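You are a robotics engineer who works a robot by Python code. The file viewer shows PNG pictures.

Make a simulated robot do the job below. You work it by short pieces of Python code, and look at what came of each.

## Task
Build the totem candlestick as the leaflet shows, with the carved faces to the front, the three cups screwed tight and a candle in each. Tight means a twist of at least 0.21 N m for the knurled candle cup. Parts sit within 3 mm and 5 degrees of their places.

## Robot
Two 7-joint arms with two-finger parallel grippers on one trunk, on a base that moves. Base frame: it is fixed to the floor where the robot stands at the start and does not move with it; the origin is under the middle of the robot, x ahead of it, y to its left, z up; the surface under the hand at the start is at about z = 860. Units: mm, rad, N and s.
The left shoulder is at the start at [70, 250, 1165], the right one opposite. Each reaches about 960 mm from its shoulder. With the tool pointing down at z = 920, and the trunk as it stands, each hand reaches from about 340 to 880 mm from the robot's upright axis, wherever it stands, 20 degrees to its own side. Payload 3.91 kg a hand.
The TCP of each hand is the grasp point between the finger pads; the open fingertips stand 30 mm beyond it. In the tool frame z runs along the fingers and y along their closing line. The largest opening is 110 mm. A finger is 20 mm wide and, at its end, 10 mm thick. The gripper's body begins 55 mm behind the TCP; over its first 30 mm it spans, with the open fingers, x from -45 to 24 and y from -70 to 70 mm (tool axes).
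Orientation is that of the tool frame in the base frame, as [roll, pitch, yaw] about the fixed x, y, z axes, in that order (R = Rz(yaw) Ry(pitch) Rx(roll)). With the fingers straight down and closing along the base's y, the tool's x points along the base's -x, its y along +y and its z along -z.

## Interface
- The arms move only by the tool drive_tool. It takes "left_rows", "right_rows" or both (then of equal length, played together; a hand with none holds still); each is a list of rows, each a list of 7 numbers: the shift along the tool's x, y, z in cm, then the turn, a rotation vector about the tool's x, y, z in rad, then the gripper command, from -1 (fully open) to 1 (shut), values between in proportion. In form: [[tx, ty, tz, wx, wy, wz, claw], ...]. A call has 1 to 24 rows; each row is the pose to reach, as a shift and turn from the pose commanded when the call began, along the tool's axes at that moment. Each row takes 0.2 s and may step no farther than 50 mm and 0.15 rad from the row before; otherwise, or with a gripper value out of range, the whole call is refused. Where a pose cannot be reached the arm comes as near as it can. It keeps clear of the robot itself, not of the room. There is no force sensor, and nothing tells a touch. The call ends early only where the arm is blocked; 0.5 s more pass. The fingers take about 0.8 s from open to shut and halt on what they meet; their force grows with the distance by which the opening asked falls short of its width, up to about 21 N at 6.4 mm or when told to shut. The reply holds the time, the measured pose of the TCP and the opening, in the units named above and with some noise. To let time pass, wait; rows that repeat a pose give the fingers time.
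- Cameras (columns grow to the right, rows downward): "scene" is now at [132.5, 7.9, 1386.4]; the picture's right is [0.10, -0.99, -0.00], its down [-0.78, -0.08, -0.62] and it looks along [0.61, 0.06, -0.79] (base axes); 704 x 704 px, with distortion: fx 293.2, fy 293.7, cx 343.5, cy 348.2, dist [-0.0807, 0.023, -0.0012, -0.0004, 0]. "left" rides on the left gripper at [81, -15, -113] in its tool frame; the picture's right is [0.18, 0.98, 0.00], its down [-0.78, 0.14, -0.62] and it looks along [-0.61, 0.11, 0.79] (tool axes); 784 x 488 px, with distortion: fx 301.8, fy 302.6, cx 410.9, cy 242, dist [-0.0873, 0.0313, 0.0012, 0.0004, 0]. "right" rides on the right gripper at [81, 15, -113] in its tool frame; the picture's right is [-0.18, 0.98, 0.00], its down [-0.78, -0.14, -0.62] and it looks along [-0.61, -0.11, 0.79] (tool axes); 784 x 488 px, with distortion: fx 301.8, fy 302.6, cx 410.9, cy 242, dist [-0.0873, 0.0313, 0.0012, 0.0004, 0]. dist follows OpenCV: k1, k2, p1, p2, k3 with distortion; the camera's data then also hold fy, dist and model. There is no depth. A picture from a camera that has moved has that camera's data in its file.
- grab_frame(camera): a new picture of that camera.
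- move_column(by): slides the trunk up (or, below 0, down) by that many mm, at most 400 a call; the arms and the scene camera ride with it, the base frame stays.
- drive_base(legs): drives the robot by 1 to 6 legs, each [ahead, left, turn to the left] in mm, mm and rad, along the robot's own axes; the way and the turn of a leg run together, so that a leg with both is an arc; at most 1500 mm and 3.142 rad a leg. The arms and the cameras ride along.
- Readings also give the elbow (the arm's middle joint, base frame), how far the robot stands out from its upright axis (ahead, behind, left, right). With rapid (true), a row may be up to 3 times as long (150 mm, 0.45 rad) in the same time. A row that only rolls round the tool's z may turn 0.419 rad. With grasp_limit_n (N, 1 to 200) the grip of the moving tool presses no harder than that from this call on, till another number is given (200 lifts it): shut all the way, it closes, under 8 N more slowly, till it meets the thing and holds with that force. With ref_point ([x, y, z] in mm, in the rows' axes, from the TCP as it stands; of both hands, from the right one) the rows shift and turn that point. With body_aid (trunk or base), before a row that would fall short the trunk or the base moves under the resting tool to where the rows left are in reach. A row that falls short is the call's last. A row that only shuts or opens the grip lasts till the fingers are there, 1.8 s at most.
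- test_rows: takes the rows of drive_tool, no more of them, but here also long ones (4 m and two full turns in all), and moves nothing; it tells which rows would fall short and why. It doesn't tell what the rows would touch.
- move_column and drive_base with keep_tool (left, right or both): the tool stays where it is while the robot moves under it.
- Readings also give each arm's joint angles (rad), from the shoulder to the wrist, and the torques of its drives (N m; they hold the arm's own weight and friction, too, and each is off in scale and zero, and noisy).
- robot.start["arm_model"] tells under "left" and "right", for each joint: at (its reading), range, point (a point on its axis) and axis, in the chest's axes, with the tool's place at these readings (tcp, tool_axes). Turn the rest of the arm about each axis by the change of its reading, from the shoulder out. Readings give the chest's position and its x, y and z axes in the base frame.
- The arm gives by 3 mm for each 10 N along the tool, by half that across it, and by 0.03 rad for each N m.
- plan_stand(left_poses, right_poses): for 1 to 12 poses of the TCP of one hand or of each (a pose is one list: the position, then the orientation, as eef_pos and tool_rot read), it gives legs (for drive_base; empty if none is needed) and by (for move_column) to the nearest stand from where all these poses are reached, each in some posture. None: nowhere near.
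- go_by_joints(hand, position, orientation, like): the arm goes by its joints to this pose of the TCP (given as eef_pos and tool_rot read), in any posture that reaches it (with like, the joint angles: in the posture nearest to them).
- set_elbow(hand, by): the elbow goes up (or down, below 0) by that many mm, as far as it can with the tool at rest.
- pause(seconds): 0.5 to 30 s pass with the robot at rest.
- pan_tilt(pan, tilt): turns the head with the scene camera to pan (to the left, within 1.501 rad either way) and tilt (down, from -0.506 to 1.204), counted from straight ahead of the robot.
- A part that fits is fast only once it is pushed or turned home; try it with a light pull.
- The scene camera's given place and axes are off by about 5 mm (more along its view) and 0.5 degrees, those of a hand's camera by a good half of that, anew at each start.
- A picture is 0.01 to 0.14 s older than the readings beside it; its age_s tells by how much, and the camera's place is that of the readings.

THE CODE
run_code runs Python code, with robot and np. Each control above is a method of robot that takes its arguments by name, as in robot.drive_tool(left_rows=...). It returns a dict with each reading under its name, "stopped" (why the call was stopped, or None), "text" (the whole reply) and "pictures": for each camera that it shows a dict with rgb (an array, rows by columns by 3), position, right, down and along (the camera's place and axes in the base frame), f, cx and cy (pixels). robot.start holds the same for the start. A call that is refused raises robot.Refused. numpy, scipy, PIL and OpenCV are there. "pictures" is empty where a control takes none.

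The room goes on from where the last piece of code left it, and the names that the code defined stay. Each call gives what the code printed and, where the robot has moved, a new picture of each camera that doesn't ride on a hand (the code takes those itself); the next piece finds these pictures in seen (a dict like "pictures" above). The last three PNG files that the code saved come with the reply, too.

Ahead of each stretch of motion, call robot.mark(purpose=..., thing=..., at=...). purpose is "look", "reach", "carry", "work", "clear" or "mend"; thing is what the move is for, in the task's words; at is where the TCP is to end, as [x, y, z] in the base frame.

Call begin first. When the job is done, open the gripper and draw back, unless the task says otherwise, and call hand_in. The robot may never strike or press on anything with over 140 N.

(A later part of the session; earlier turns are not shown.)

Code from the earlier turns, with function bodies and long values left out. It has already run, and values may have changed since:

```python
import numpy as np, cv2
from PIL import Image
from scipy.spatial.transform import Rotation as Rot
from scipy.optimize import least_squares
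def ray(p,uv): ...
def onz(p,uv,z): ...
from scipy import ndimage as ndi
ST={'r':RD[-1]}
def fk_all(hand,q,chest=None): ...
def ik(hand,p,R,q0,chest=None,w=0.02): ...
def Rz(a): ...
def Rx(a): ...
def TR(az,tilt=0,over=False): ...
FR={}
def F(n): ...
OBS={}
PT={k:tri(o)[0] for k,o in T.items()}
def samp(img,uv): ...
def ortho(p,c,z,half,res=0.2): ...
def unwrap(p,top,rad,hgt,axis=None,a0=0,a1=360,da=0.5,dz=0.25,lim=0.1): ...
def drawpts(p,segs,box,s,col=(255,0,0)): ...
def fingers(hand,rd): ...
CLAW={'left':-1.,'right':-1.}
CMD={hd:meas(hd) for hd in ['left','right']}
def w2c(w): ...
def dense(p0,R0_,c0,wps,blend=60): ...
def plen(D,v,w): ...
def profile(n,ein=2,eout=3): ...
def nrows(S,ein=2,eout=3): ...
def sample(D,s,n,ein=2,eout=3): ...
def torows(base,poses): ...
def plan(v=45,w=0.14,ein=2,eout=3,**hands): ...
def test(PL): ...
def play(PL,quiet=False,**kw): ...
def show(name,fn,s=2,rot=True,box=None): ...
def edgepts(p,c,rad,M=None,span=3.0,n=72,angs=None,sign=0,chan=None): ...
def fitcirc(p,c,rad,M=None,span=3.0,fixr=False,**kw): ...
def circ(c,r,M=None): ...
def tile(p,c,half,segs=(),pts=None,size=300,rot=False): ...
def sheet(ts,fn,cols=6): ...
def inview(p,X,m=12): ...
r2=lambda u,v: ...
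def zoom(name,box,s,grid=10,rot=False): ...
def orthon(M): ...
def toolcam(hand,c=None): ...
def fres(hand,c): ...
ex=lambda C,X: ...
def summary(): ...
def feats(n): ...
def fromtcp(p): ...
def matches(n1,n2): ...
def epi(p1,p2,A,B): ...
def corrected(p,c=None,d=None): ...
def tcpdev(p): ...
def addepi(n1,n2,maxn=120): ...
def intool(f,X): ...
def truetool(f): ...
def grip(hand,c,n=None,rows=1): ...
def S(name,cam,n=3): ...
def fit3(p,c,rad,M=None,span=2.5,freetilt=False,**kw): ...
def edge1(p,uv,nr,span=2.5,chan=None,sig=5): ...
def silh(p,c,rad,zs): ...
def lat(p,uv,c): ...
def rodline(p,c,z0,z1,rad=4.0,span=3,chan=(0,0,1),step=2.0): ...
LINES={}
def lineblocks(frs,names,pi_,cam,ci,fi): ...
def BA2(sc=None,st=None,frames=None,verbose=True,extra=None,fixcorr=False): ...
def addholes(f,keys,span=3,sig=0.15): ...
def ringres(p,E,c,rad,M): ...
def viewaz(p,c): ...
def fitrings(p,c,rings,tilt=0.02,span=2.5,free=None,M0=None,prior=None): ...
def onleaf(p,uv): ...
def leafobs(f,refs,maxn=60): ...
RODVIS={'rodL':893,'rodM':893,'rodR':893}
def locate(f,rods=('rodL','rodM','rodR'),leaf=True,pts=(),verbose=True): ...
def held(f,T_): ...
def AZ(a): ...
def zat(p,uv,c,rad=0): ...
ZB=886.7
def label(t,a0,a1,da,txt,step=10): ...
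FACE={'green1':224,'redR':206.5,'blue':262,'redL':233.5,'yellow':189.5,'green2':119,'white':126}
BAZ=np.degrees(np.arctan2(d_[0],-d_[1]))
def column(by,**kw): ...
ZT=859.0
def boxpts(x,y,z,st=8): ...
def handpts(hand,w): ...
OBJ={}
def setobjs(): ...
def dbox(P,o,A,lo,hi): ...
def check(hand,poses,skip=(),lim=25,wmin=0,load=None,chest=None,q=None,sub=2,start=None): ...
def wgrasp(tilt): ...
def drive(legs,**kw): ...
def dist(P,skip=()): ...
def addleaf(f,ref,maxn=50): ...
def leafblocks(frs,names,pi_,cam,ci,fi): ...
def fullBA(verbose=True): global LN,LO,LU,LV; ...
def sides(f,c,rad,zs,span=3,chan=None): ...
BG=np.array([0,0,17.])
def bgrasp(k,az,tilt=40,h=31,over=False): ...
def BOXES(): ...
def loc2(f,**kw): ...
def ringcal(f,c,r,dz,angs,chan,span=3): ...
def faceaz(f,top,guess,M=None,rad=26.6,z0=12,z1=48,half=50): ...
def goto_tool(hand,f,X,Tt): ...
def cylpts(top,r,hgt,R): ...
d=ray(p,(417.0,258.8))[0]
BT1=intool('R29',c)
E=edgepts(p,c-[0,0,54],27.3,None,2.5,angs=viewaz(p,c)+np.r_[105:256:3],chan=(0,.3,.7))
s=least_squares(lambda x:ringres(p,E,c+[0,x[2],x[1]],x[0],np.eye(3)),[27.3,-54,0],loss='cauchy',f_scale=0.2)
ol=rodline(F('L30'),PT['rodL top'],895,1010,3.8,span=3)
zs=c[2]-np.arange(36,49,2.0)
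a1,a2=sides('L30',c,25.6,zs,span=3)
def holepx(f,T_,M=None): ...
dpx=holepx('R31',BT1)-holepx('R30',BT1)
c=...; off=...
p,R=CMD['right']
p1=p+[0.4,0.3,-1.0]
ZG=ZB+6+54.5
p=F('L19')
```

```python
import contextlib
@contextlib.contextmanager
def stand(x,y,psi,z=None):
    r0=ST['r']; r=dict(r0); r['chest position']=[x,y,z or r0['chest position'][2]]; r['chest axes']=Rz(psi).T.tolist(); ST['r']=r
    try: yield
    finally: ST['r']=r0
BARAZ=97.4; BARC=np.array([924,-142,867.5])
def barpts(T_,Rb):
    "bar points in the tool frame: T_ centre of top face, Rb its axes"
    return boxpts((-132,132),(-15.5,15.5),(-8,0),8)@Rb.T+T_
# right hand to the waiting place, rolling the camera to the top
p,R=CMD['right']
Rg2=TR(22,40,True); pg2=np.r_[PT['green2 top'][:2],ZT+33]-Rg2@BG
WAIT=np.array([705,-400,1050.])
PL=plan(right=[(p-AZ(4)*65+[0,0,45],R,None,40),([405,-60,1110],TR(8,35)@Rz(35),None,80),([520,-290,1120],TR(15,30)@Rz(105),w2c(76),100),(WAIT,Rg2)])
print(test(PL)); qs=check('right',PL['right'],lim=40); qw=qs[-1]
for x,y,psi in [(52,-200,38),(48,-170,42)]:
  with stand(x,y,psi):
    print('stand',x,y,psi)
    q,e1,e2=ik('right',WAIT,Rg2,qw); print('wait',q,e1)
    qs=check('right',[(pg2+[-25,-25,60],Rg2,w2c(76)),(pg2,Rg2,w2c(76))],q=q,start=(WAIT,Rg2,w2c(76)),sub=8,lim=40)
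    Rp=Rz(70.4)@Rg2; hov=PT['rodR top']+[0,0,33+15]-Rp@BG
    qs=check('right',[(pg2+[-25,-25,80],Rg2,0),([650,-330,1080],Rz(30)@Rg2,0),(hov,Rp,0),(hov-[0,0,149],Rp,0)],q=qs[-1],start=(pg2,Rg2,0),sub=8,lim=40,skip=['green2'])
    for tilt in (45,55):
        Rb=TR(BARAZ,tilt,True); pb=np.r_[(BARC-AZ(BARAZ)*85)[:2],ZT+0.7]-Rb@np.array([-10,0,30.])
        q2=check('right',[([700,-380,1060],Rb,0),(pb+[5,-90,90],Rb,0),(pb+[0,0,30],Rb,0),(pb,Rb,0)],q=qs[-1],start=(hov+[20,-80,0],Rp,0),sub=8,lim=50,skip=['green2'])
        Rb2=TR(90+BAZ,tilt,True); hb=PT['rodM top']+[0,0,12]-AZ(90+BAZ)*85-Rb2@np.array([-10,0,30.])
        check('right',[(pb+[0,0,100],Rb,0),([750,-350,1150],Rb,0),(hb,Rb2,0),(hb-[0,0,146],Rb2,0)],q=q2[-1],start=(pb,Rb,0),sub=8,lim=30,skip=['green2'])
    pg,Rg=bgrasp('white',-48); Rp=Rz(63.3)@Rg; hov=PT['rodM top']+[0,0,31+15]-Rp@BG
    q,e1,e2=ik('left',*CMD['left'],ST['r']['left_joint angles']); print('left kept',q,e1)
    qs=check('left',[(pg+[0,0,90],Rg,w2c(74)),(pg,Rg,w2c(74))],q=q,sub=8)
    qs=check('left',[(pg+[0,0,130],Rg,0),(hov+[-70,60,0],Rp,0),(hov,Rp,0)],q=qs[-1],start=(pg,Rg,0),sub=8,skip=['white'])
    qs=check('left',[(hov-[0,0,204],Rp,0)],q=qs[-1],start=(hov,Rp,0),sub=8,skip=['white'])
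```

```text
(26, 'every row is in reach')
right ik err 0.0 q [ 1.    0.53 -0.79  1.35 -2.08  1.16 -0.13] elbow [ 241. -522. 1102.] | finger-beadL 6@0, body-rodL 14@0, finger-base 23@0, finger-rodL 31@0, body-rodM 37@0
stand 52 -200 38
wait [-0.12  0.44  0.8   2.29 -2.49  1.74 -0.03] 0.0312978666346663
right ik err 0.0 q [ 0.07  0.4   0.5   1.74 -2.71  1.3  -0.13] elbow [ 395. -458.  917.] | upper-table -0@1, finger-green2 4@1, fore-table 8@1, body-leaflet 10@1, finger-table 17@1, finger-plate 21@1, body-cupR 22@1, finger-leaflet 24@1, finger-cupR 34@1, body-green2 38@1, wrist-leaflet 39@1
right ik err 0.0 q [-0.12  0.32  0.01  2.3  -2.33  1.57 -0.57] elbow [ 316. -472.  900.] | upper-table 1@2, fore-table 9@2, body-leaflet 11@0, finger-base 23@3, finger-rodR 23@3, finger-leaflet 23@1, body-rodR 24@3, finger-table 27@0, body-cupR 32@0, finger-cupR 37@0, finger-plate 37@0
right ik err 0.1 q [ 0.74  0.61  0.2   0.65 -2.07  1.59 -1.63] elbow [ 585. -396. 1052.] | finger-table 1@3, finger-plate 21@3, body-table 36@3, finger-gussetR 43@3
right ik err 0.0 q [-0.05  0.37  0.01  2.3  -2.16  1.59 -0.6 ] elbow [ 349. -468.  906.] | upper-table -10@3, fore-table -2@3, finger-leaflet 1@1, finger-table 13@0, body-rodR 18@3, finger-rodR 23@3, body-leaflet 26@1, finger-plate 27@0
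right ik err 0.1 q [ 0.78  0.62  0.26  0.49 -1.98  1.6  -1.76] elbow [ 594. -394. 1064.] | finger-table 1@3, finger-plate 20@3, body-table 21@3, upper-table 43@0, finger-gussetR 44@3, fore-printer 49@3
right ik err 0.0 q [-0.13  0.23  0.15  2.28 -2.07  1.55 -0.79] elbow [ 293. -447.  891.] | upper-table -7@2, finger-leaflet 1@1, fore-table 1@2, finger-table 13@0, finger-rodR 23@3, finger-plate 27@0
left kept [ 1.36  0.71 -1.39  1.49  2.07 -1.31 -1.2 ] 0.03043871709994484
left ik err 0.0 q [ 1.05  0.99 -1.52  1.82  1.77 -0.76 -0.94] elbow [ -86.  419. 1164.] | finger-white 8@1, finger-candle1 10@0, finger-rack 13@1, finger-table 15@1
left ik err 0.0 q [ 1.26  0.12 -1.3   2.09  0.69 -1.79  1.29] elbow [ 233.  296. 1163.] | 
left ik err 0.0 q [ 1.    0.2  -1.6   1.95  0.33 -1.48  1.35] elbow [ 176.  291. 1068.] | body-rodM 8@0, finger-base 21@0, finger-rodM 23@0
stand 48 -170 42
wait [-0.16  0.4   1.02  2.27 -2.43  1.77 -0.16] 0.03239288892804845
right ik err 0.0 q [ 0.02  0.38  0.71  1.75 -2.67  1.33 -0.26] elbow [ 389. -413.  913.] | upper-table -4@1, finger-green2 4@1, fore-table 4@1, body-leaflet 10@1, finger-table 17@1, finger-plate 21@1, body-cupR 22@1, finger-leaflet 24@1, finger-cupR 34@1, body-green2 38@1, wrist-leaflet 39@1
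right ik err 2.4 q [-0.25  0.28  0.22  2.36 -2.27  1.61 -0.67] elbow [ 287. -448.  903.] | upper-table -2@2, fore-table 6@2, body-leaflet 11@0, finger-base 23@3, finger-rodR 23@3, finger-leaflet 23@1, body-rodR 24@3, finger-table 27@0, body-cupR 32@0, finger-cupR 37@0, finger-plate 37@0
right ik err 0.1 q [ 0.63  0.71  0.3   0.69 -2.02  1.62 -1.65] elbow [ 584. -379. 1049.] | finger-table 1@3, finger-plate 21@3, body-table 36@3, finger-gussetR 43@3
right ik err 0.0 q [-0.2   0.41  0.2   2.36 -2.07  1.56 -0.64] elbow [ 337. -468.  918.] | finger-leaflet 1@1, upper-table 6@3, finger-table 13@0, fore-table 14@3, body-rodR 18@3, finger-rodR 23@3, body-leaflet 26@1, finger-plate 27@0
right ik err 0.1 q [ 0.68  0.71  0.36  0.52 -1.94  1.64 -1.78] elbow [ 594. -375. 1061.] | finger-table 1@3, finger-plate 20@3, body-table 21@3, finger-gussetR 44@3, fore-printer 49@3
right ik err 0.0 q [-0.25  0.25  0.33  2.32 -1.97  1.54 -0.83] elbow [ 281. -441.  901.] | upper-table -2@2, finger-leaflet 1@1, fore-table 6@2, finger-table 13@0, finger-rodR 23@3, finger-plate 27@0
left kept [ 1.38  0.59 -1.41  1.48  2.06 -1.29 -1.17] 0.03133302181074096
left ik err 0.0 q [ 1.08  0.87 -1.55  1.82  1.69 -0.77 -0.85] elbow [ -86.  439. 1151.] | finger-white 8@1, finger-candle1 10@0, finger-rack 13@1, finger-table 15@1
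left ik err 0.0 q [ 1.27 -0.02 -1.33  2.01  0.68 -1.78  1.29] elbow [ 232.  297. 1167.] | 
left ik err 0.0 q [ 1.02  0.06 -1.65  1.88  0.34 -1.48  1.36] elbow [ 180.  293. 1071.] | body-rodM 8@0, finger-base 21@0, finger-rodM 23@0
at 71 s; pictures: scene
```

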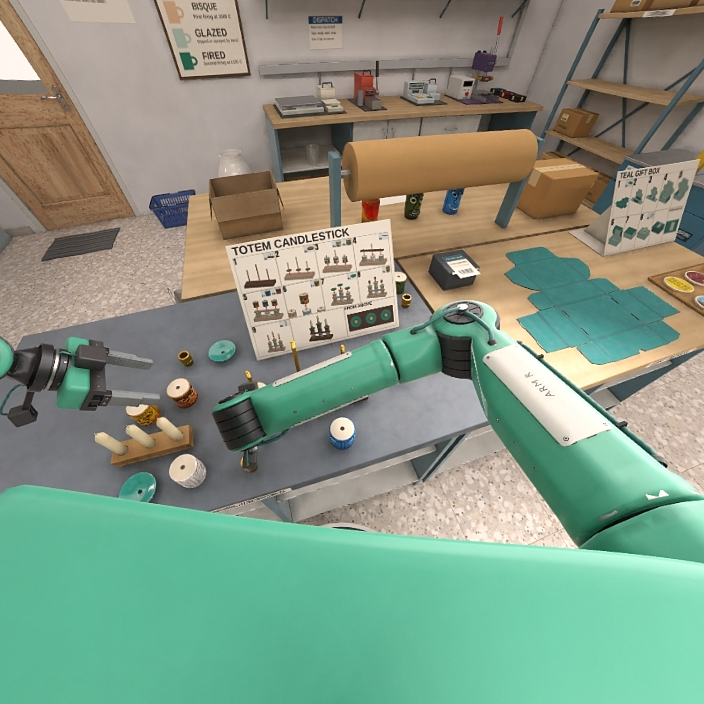

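```python
def sim(hand,start,wps,q,v=45,**kw):
    D=dense(*start,wps); s=plen(D,v,0.14); ps=sample(D,s,nrows(s[-1])); qs=check(hand,ps,q=q,start=start,**kw)
    print('   rows',len(ps),'elbow z min',round(min(fk_all(hand,q_)[2][3][2] for q_ in qs))); return ps[-1],qs[-1]
SB=(52,-200,38); PSI0=np.degrees(ST['r']['robot x, y, heading'][2]); DR=Rz(SB[2]-PSI0)
toB=lambda p:DR@(np.array(p)-[3,0,0])+[SB[0],SB[1],0]; fromB=lambda p:DR.T@(np.array(p)-[SB[0],SB[1],0])+[3,0,0]
for WB in [np.array([640,-340,1090.]),np.array([690,-370,1080.])]:
    RA=DR.T@TR(25,32,True); WA=fromB(WB); print('carry place now',WA)
    st=(*CMD['right'],CLAW['right'])
    wps=[(p-AZ(4)*65+[0,0,45],R,None,40),([390,-80,1100],TR(0,33)@Rz(45),None,80),([350,-330,1110],TR(-15,28)@Rz(120),w2c(76),100),(WA,RA)]
    e,q=sim('right',st,wps,ST['r']['right_joint angles'],lim=40)
    with stand(*SB):
        e=(WB,DR@RA,e[2]); print('at B elbow',fk_all('right',q)[2][3])
        Rg2=TR(26,40,True); pg2=np.r_[PT['green2 top'][:2],ZT+33]-Rg2@BG
        e,q=sim('right',e,[(pg2+[-15,-30,75],Rg2,None,50),(pg2,Rg2)],q,lim=40)
        Rp=Rz(70.4)@Rg2; hov=PT['rodR top']+[0,0,33+15]-Rp@BG
        e,q=sim('right',(pg2,Rg2,0),[(pg2+[-15,-35,70],Rg2,None,40),([680,-360,1060],Rz(30)@Rg2,None,100),(hov,Rp)],q,lim=40,skip=['green2'])
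        e,q=sim('right',e,[(hov-[0,0,149],Rp)],q,lim=40,skip=['green2'])
        Rb=TR(BARAZ,45,True); pb=np.r_[(BARC-AZ(BARAZ)*85)[:2],ZT+0.7]-Rb@np.array([-10,0,30.])
        e,q=sim('right',e,[(e[0]+[10,-70,50],Rp,None,40),([700,-420,1010],Rb,None,100),(pb+[10,-130,90],Rb,None,70),(pb+[0,0,30],Rb,None,20),(pb,Rb)],q,lim=40,skip=['green2'])
```

```text
carry place now [ 241.62 -555.34 1090.  ]
right ik err 14.2 q [ 2.    1.93 -2.02  2.46 -2.1   1.27  0.83] elbow [-206. -595. 1222.] | finger-beadL 6@0, body-rodL 14@0, finger-base 23@0, finger-rodL 31@0, body-rodM 37@0
   rows 30 elbow z min 1113
at B elbow [ 407.27 -723.5  1220.3 ]
right ik err 0.0 q [ 1.72  1.43 -2.38  1.73 -2.53  0.44  1.24] elbow [ 557. -623. 1276.] | finger-green2 2@7, body-leaflet 14@9, finger-table 17@9, finger-plate 22@9, finger-leaflet 22@4, body-cupR 22@9, finger-cupR 33@9, body-green2 38@9
   rows 10 elbow z min 1221
right ik err 0.0 q [ 1.79  1.3  -1.98  2.44 -1.79  0.71  0.17] elbow [ 589. -581. 1299.] | body-leaflet 16@0, finger-table 23@0, body-cupR 29@0, finger-cupR 34@0, finger-plate 36@0, finger-rodR 36@13, finger-leaflet 39@4
   rows 15 elbow z min 1242
right ik err 0.0 q [ 1.41  1.19 -2.05  2.28 -2.32  0.47  0.38] elbow [ 609. -546. 1244.] | finger-base 23@5, finger-rodR 23@2, body-rodR 24@4
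   rows 6 elbow z min 1244
right ik err 0.0 q [ 1.3   0.92 -2.06  0.65 -0.17  1.09 -1.87] elbow [ 640. -450. 1203.] | finger-table 1@19, finger-plate 21@19, finger-rodR 23@0, finger-base 27@0, body-rodR 30@0, body-table 36@19
   rows 20 elbow z min 1203
carry place now [ 247.39 -613.37 1080.  ]
right ik err 9.4 q [ 1.39  1.89 -1.56  2.31 -2.02  0.99  0.79] elbow [-205. -600. 1300.] | finger-beadL 6@0, body-rodL 14@0, finger-base 23@0, finger-rodL 31@0, body-rodM 37@0
   rows 30 elbow z min 1113
at B elbow [ 411.19 -726.1  1298.69]
right ik err 0.0 q [ 1.21  1.47 -1.8   1.73 -2.47  0.49  1.1 ] elbow [ 545. -634. 1254.] | finger-green2 3@6, body-leaflet 14@8, finger-table 17@8, finger-plate 22@8, body-cupR 22@8, finger-leaflet 29@6, finger-cupR 33@8, body-green2 38@8
   rows 9 elbow z min 1254
right ik err 0.0 q [ 1.33  1.32 -1.48  2.44 -1.8   0.83  0.13] elbow [ 584. -587. 1253.] | body-leaflet 16@0, finger-table 23@0, body-cupR 29@0, finger-cupR 34@0, finger-plate 36@0, finger-rodR 36@13, finger-leaflet 39@4
   rows 15 elbow z min 1253
right ik err 0.0 q [ 1.04  1.23 -1.63  2.28 -2.22  0.59  0.2 ] elbow [ 589. -568. 1201.] | finger-base 23@5, finger-rodR 23@2, body-rodR 24@4
   rows 6 elbow z min 1201
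right ik err 0.0 q [ 1.17  0.95 -1.71  0.65 -0.45  1.12 -1.78] elbow [ 631. -462. 1181.] | finger-table 1@19, finger-plate 21@19, finger-rodR 23@0, finger-base 27@0, body-rodR 30@0, body-table 36@19
   rows 20 elbow z min 1181
at 71 s; pictures: none, as the robot has not moved
```

```python
WB=np.array([675,-385,1085.]); WA=fromB(WB); RA=DR.T@TR(25,30)@Rz(140)
wps=[(p-AZ(4)*62+[0,0,45],R,None,40),([410,-70,1105],TR(0,33)@Rz(30),None,80),([420,-330,1115],TR(-15,30)@Rz(85),w2c(78),120),(WA,RA)]
PL=plan(v=48,w=0.145,ein=2,eout=2,right=wps); print(test(PL)); qs=check('right',PL['right'],lim=40)
```

```text
(24, 'every row is in reach')
right ik err 0.0 q [ 0.9   1.99 -1.19  2.33 -1.95  0.82  0.13] elbow [-205. -587. 1377.] | finger-beadL 6@0, body-rodL 14@0, finger-base 24@0, finger-rodL 31@0, body-rodM 37@0
at 71 s; pictures: scene
```

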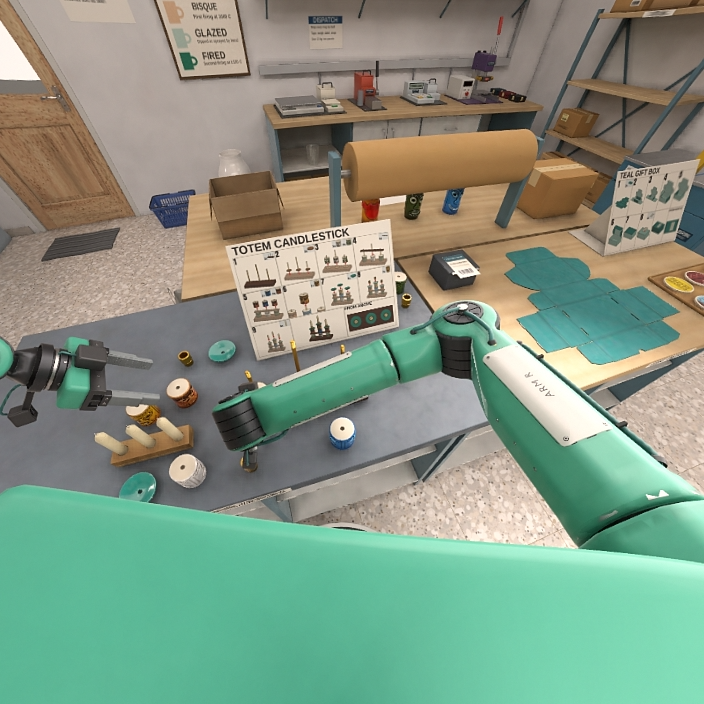

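```python
print(onz(F('L26'),[r2(1325,690),r2(1240,640),r2(1560,745)],0).round())
robot.mark(purpose='clear',thing='green bead on the left rod',at=WA.round().tolist())
play(PL)
S('S34','scene'); locate('S34')
b0=np.array(ST['r']['robot x, y, heading']); th=np.radians(SB[2])-b0[2]
d=(Rz(-np.degrees(b0[2]))@np.r_[SB[0]-3,SB[1],0])[:2]; V=np.array([[np.sin(th),-(1-np.cos(th))],[1-np.cos(th),np.sin(th)]])/th; leg=np.linalg.solve(V,d); print(d,leg,th)
print(robot.plan_stand(right_poses=[[*pb.tolist(),*Rot.from_matrix(Rb).as_euler('xyz').tolist()]])['text'])
print(faceaz('S34',np.r_[PT['rodL top'][:2],ZG],189.3))
```

```text
[[ -997. -3098.     0.]
 [ -777. -3602.     0.]
 [-1735. -3192.     0.]]
t 76.4 right [ 230.2 -611.5 1088.5] err [ 3.8  -1.22  3.5 ] [-0.13  0.03 -0.09] w 77.0 q [1.115, 1.965, -1.316, 2.339, -1.941, 0.929, 0.087] elb [-214.0, -589.8, 1341.3] chest [1.4, -1.0, 1275.7]
["right joints allow a turn about the tool's z of: [2.967, -4.363]"]
S34 leaf 48 0.04 {'rodL': (26, -0.09), 'rodM': (75, -0.12)} vs tcp [ 0.  0. -0.] [-0.15  0.19  0.1 ] sd [0.24 0.21 0.24]
[ 100.21 -179.89] [   9.11 -213.35] 0.9312251157578453
legs: [[150.0, -300.0, 0.0], [0.0, 0.0, 1.571]]
by: -200.0
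(np.float64(191.4), np.float64(0.57))
at 76 s; pictures: scene
```

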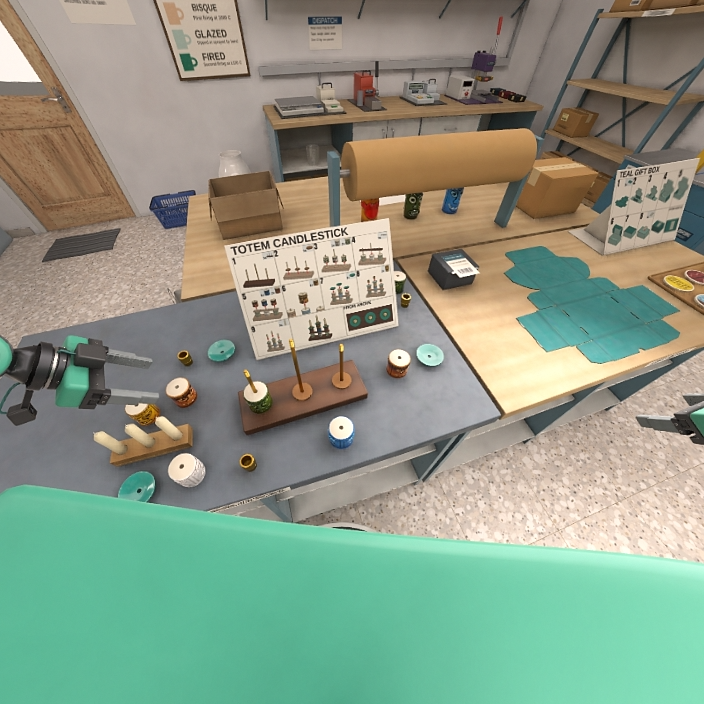

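```python
S('R34','right'); show('R34','a.png')
Image.fromarray(zoom('S34',(270,400,560,545),5,20)).save('b.png'); Image.fromarray(zoom('S0',(270,430,560,545),5,20)).save('c.png')
```

```text
at 76 s; pictures: a.png, b.png, c.png
```

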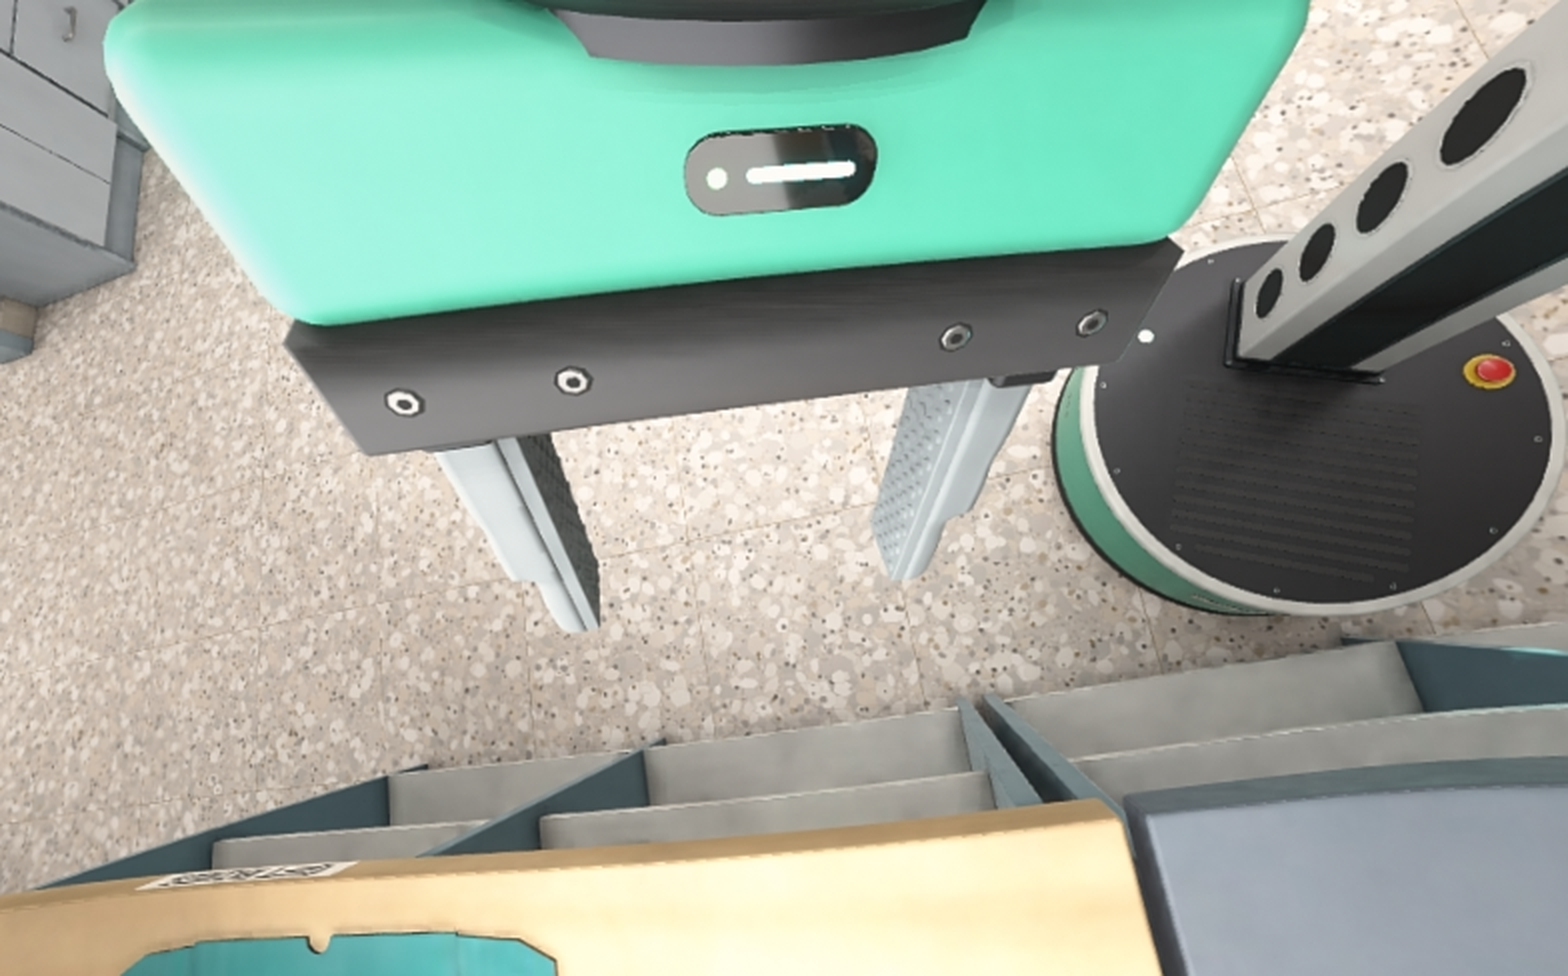

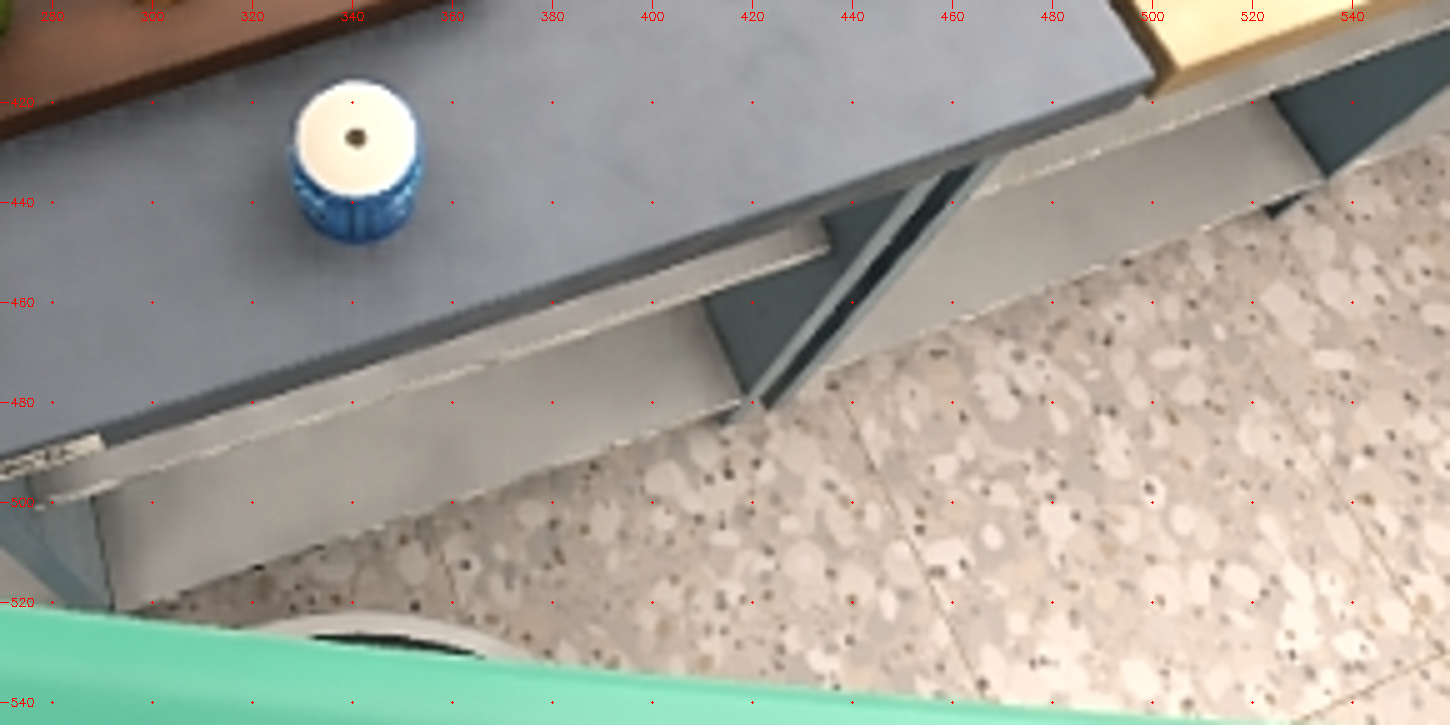

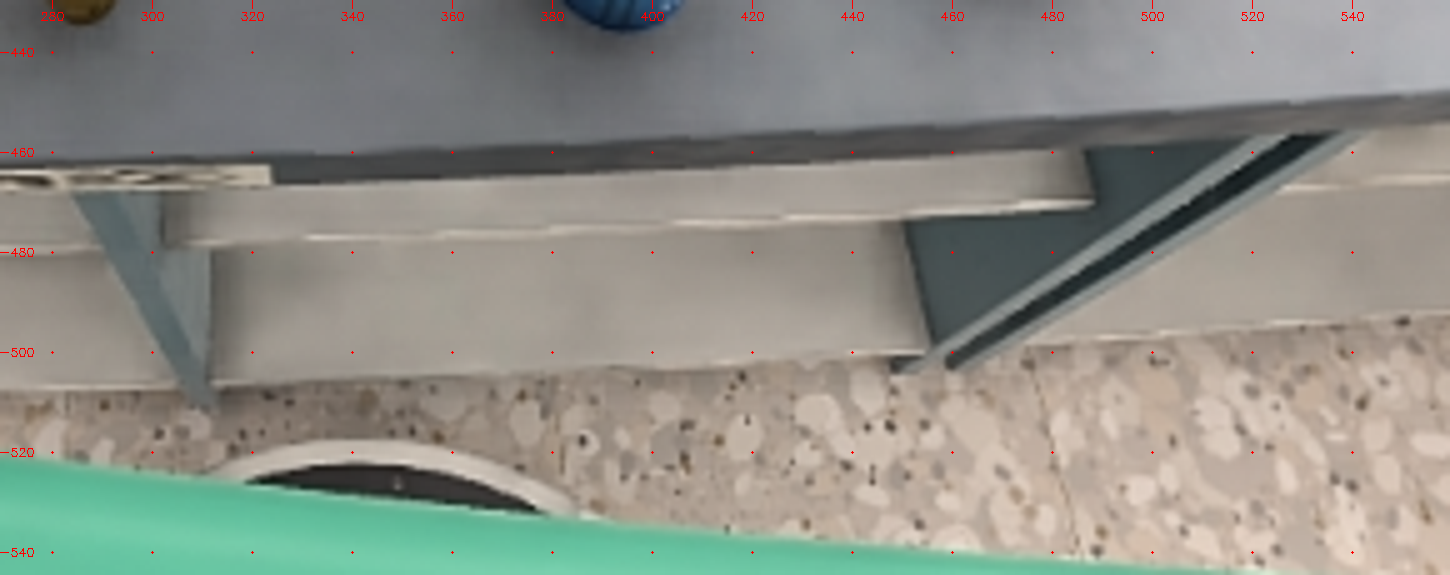

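```python
n_=AZ(7.6); print([round(float(onz(F('R34'),uv,0)@n_)) for uv in [r2(1345,640),r2(962,698),r2(662,741)]])
robot.mark(purpose='reach',thing='far green bead and crossbar (new stand)',at=WB.round().tolist())
r=drive([[float(leg[0]),float(leg[1]),float(th)]],keep_tool='left')
print(r['text'])
r=robot.pan_tilt(pan=-0.2,tilt=0.95); ST['r']=r; print(r['head pan, tilt'])
S('S35','scene'); locate('S35'); S('R35','right'); S('L35','left'); locate('L35'); show('R35','a.png')
```

```text
[360, 354, 358]
None [-0.9, -0.8, -0.268] [48.9, -199.4, 0.662] [53.3, -198.7, 1278.8] 37.842822680867904 [719.0, 290.0, 575.0, 699.0]
left [ 454.8  285.9 1085.4] [-0.2 -4.1  0.4] [-0.03  0.02  0.21]
right [ 676.6 -383.7 1087.8] [ 3.24 -2.14  2.8 ] [-0.13 -0.02 -0.07]
time: 84.2
left_eef_pos: [454.8, 285.9, 1085.4]
left_tool_rot: [-3.141, 0.716, 1.924]
left_gripper_width: 75.6
left_joint angles: [1.234, 0.695, -1.183, 1.52, 1.948, -1.398, -1.133]
left_joint torques: [23.92, 1.94, 8.84, 1.03, 0.44, 0.34, -0.13]
left_elbow: [41.4, 416.6, 1178.8]
right_eef_pos: [676.6, -383.7, 1087.8]
right_tool_rot: [2.785, -0.391, 1.204]
right_gripper_width: 77.0
right_joint angles: [1.138, 1.969, -1.339, 2.342, -1.944, 0.93, 0.084]
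right_joint torques: [1.23, 7.41, 7.68, 0.02, -0.15, -0.54, -0.05]
right_elbow: [390.8, -729.7, 1341.1]
trunk travel left (down, up): [-714.0, 226.0]
robot x, y, heading: [48.9, -199.4, 0.662]
stands out: [719.0, 290.0, 575.0, 699.0]
chest position: [53.3, -198.7, 1278.8]
chest axes: [[0.7897, 0.6135, -0.0028], [-0.6135, 0.7897, 0.001], [0.0028, 0.001, 1.0]]
head pan, tilt: [0.099, 0.901]
[-0.199, 0.949]
S35 leaf 44 0.04 {'rodL': (24, 0.04), 'rodR': (51, -0.05)} vs tcp [-0.01 -0.01 -0.02] [ 0.15 -0.21 -0.03] sd [0.22 0.22 0.23]
L35 leaf 31 0.07 {} vs tcp [-0.05 -0.03  0.09] [ 0.94  0.41 -0.53] sd [0.52 0.44 0.47]
at 85 s; pictures: scene, a.png
```

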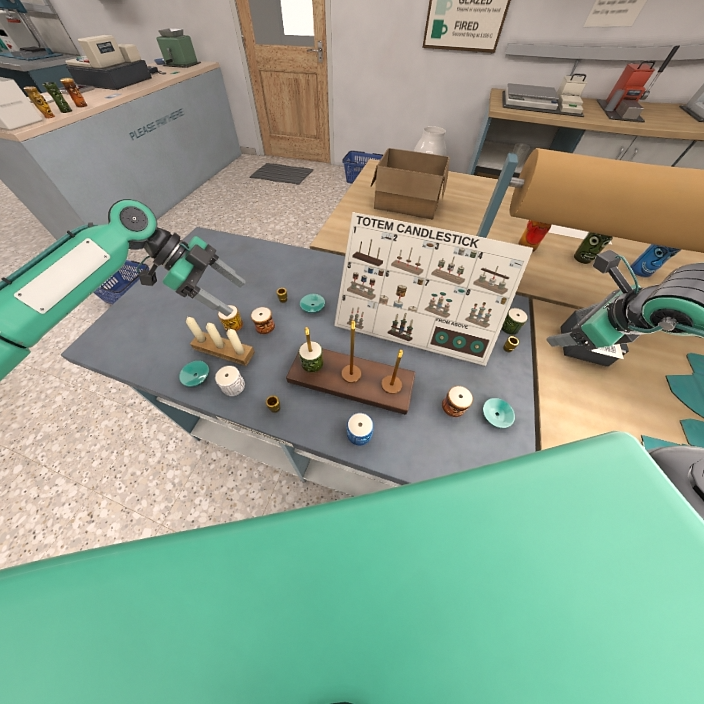

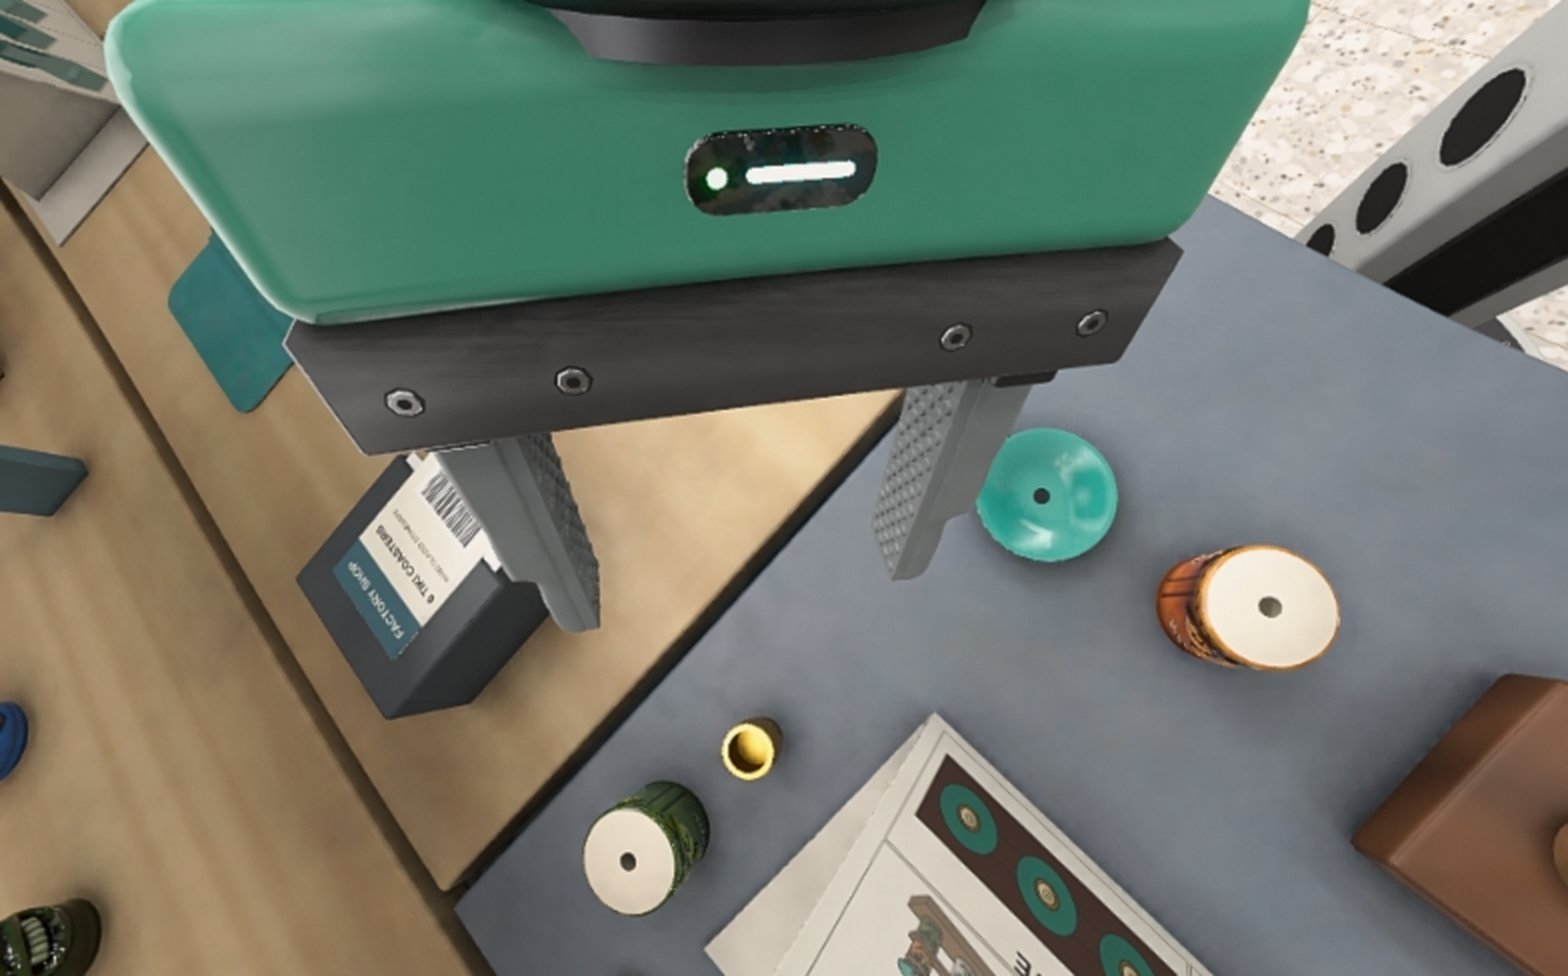

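```python
addholes('S35',['redL top','redR top','dishL1 hole','blue top','white top','dishL2 hole','cupM top','cupL1 top','dishR hole','green2 top','cupR top'])
addholes('R35',['redR top','dishR hole','green2 top'],span=4); loc2('R35')
addholes('L35',['blue top','dishL1 hole','cupL1 top','cupM top','redL top']); loc2('L35')
for k,o_ in FR['S35']['lines'].items(): LINES[('S35',k)]=o_
addleaf('S35','R6'); addleaf('R35','R2'); addleaf('L35','R1'); fullBA(['R35','L35'])
def grooves(f,top,guess,rad=26.1,z0=24,z1=46):
    im=unwrap(F(f),top,rad,54,a0=guess-25,a1=guess+25,da=0.25,dz=0.5,lim=0.1).astype(np.float32)[int(z0*2):int(z1*2)]
    g=np.log(im.mean(2).mean(0)+8); g=ndi.gaussian_filter1d(g,4)-ndi.gaussian_filter1d(g,20); A=guess-25+0.25*np.arange(len(g))
    cs=np.arange(guess-12,guess+12,0.1); sc=np.interp(cs-8.8,A,g)+np.interp(cs+8.8,A,g); return round(cs[np.argmin(sc)],1),round(float(sc.min()),2)
for f,k,g,z in [('R2','green2',209,(13,30)),('R35','green2',209,(20,46)),('R26','green2',209,(13,28)),('S35','green2',209,(20,46)),('S0','white',216,(20,46)),('S34','white',216,(20,46)),('R26','white',216,(20,46)),('R9','yellow',279,(20,46)),('R16','yellow',279,(20,46)),('R9','redR',117,(20,46)),('R16','redR',117,(20,46)),('S34','blue',173,(20,46))]: print(f,k,grooves(f,PT[k+' top'],g,z0=z[0],z1=z[1]))
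OBJ['green2']=(PT['green2 top'][:2].copy(),28.5,ZT,913.5)
pg,Rg=bgrasp('white',-52)
Rg2=TR(28,40,True); pg2=np.r_[PT['green2 top'][:2],ZT+33]-Rg2@BG; pre2=pg2-Rg2[:,2]*35+[0,0,25]
PL=plan(left=[(pg+[15,0,150],Rg,w2c(74),50),(pg+[-6,8,48],Rg)],right=[(pre2+[-45,-35,50],Rg2,w2c(76),50),(pre2,Rg2)])
print(test(PL)); check('left',PL['left']+[(pg,Rg,w2c(72))]); check('right',PL['right']+[(pg2,Rg2,w2c(72))],lim=35,sub=4);
```

```text
S35 redL top [-0.15 -0.01] 4.12 | S35 redR top [0.1  0.17] 4.26 | S35 dishL1 hole [-0.01 -0.25] 3.71 | S35 blue top [-0.07  0.01] 4.24 | S35 white top [-0.06  0.06] 4.04 | S35 dishL2 hole [-0.01 -0.44] 4.31 | S35 cupM top [-0.15 -0.09] 10.33 | S35 cupL1 top [-0.05 -0.04] 9.52 | S35 dishR hole [-0.01  0.13] 4.19 | S35 green2 top [ 0.06 -0.05] 4.04 | S35 cupR top [0.08 0.17] 9.52 | 
R35 redR top [0.52 0.2 ] 4.54 | R35 dishR hole [0.32 0.17] 4.47 | R35 green2 top [ 0.28 -0.17] 4.46 | 
R35 leaf 55 0.07 {} vs tcp [-0.01 -0.04  0.02] [-0.34  0.51  0.05] sd [0.23 0.18 0.2 ]
L35 blue top [-0.12  0.14] 4.32 | L35 dishL1 hole [ 0.28 -0.02] 4.14 | L35 cupL1 top [0.38 0.14] 10.8 | L35 cupM top [-0.1   0.36] 10.7 | L35 redL top [0.43 0.08] 4.5 | 
L35 leaf 32 0.06 {} vs tcp [-0.06 -0.07  0.1 ] [ 0.73  0.2  -0.9 ] sd [0.28 0.17 0.26]
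cost 1765.5
scene [0.06 0.09 0.13] [ 2.01 -6.79 -1.38]
left [-0.22  0.08 -0.01] [1.27 0.67 5.33]
right [ 0.15  0.1  -0.18] [-0.93 -0.55 -0.91]
{'washer1': [443.0, -335.7, 865.2], 'washer2': [675.8, -351.3, 865.2], 'redR top': [538.5, -242.0, 913.9], 'rodR top': [512.6, -89.5, 1027.2], 'rodM top': [496.3, 8.9, 1081.8], 'rodL top': [480.0, 107.4, 1027.1], 'dishL1 hole': [675.6, 221.0, 864.0], 'yellow top': [509.4, 390.2, 913.9]}
rod pitch 99.81180379787952
L35 vs cam [0.07 0.1  0.04] [0.09 1.99 1.47]  vs tcp [-0.03 -0.05  0.08] [ 0.89 -0.28 -0.62]
R35 vs cam [ 0.04  0.12 -0.09] [-0.97  0.12  0.01]  vs tcp [ 0.   -0.03  0.02] [-0.33  0.34  0.1 ]
R2 green2 (np.float64(210.0), -0.68)
R35 green2 (np.float64(209.4), -0.36)
R26 green2 (np.float64(209.3), -0.23)
S35 green2 (np.float64(210.8), -0.14)
S0 white (np.float64(215.3), -0.21)
S34 white (np.float64(215.0), -0.19)
R26 white (np.float64(214.2), -0.23)
R9 yellow (np.float64(280.5), -0.74)
R16 yellow (np.float64(279.8), -0.74)
R9 redR (np.float64(116.0), -0.76)
R16 redR (np.float64(116.8), -0.61)
S34 blue (np.float64(174.8), -0.24)
(9, 'every row is in reach')
left ik err 0.0 q [ 0.88  0.96 -1.29  1.8   1.72 -0.91 -1.  ] elbow [ -91.  408. 1129.] | finger-white 7@9, finger-rack 13@9, finger-table 15@9, finger-candle1 24@5
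right ik err 0.0 q [ 1.09  1.47 -1.67  1.72 -2.42  0.47  1.01] elbow [ 542. -638. 1250.] | finger-green2 8@9, body-leaflet 15@8, finger-table 17@9, finger-leaflet 22@8, body-cupR 22@9, finger-plate 24@9, finger-cupR 31@9
at 85 s; pictures: scene
```

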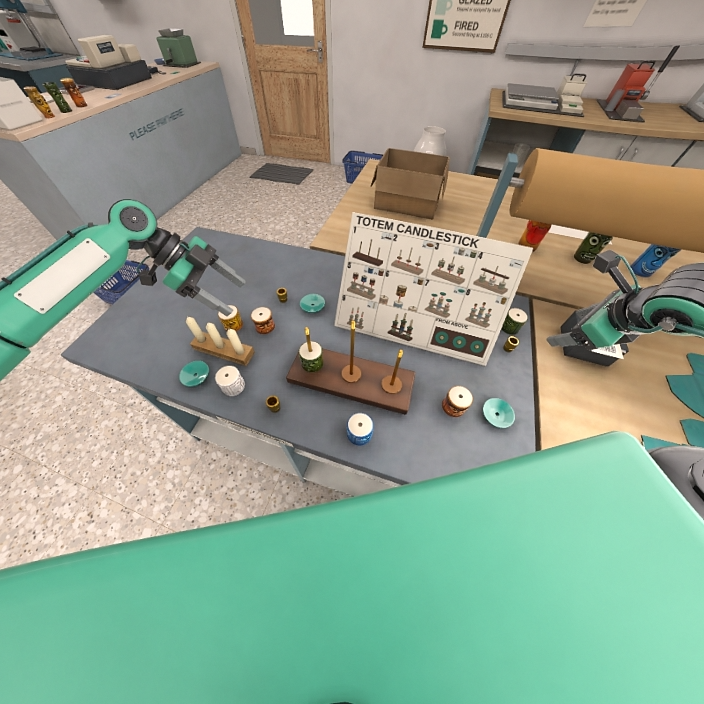

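```python
FACE.update(green2=119.6,white=125.0,yellow=190.0)
Rg2=TR(32,40,True); pg2=np.r_[PT['green2 top'][:2],ZT+33]-Rg2@BG; pre2=pg2-Rg2[:,2]*35+[0,0,25]
PL=plan(left=[(pg+[15,0,150],Rg,w2c(74),50),(pg+[-6,8,48],Rg)],right=[(pre2+[-45,-40,50],Rg2,w2c(76),50),(pre2,Rg2)])
check('right',PL['right']+[(pg2,Rg2,w2c(72))],lim=30,sub=4)
robot.mark(purpose='reach',thing='white bead and far green bead',at=pg.round().tolist())
play(PL)
S('L36','left'); S('R36','right'); show('L36','a.png'); show('R36','b.png',rot=False)
addholes('L36',['blue top','white top','cupM top','green1x' if False else 'redR top'],span=4); addholes('R36',['green2 top'],span=5)
```

```text
right ik err 0.0 q [ 1.08  1.48 -1.66  1.71 -2.33  0.41  0.87] elbow [ 540. -639. 1251.] | finger-green2 8@9, finger-table 17@9, body-leaflet 19@9, body-cupR 22@9, finger-plate 24@9, finger-leaflet 26@8, finger-cupR 29@9
t 88.3 left [337.4 274.7 951.1] err [-0.08 -4.29  0.08] [-0.2  -0.19  0.14] w 74.4 q [0.93, 1.019, -1.243, 1.881, 1.745, -0.969, -0.942] elb [-106.7, 415.6, 1147.4] chest [52.9, -198.5, 1278.6]
t 88.3 right [ 829.3 -350.4  960.2] err [ 2.66 -1.15  3.37] [ 0.   -0.06 -0.17] w 77.0 q [1.127, 1.604, -1.604, 1.841, -2.206, 0.497, 0.747] elb [507.9, -668.5, 1277.0] chest [52.9, -198.5, 1278.6]
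["left joints allow a turn about the tool's z of: [2.094, -4.014]", "right joints allow a turn about the tool's z of: [2.269, -3.665]"]
L36 white top [-0.71  0.26] 4.42 | 
R36 green2 top [ 0.25 -1.9 ] 4.53 |
at 88 s; pictures: scene, a.png, b.png
```

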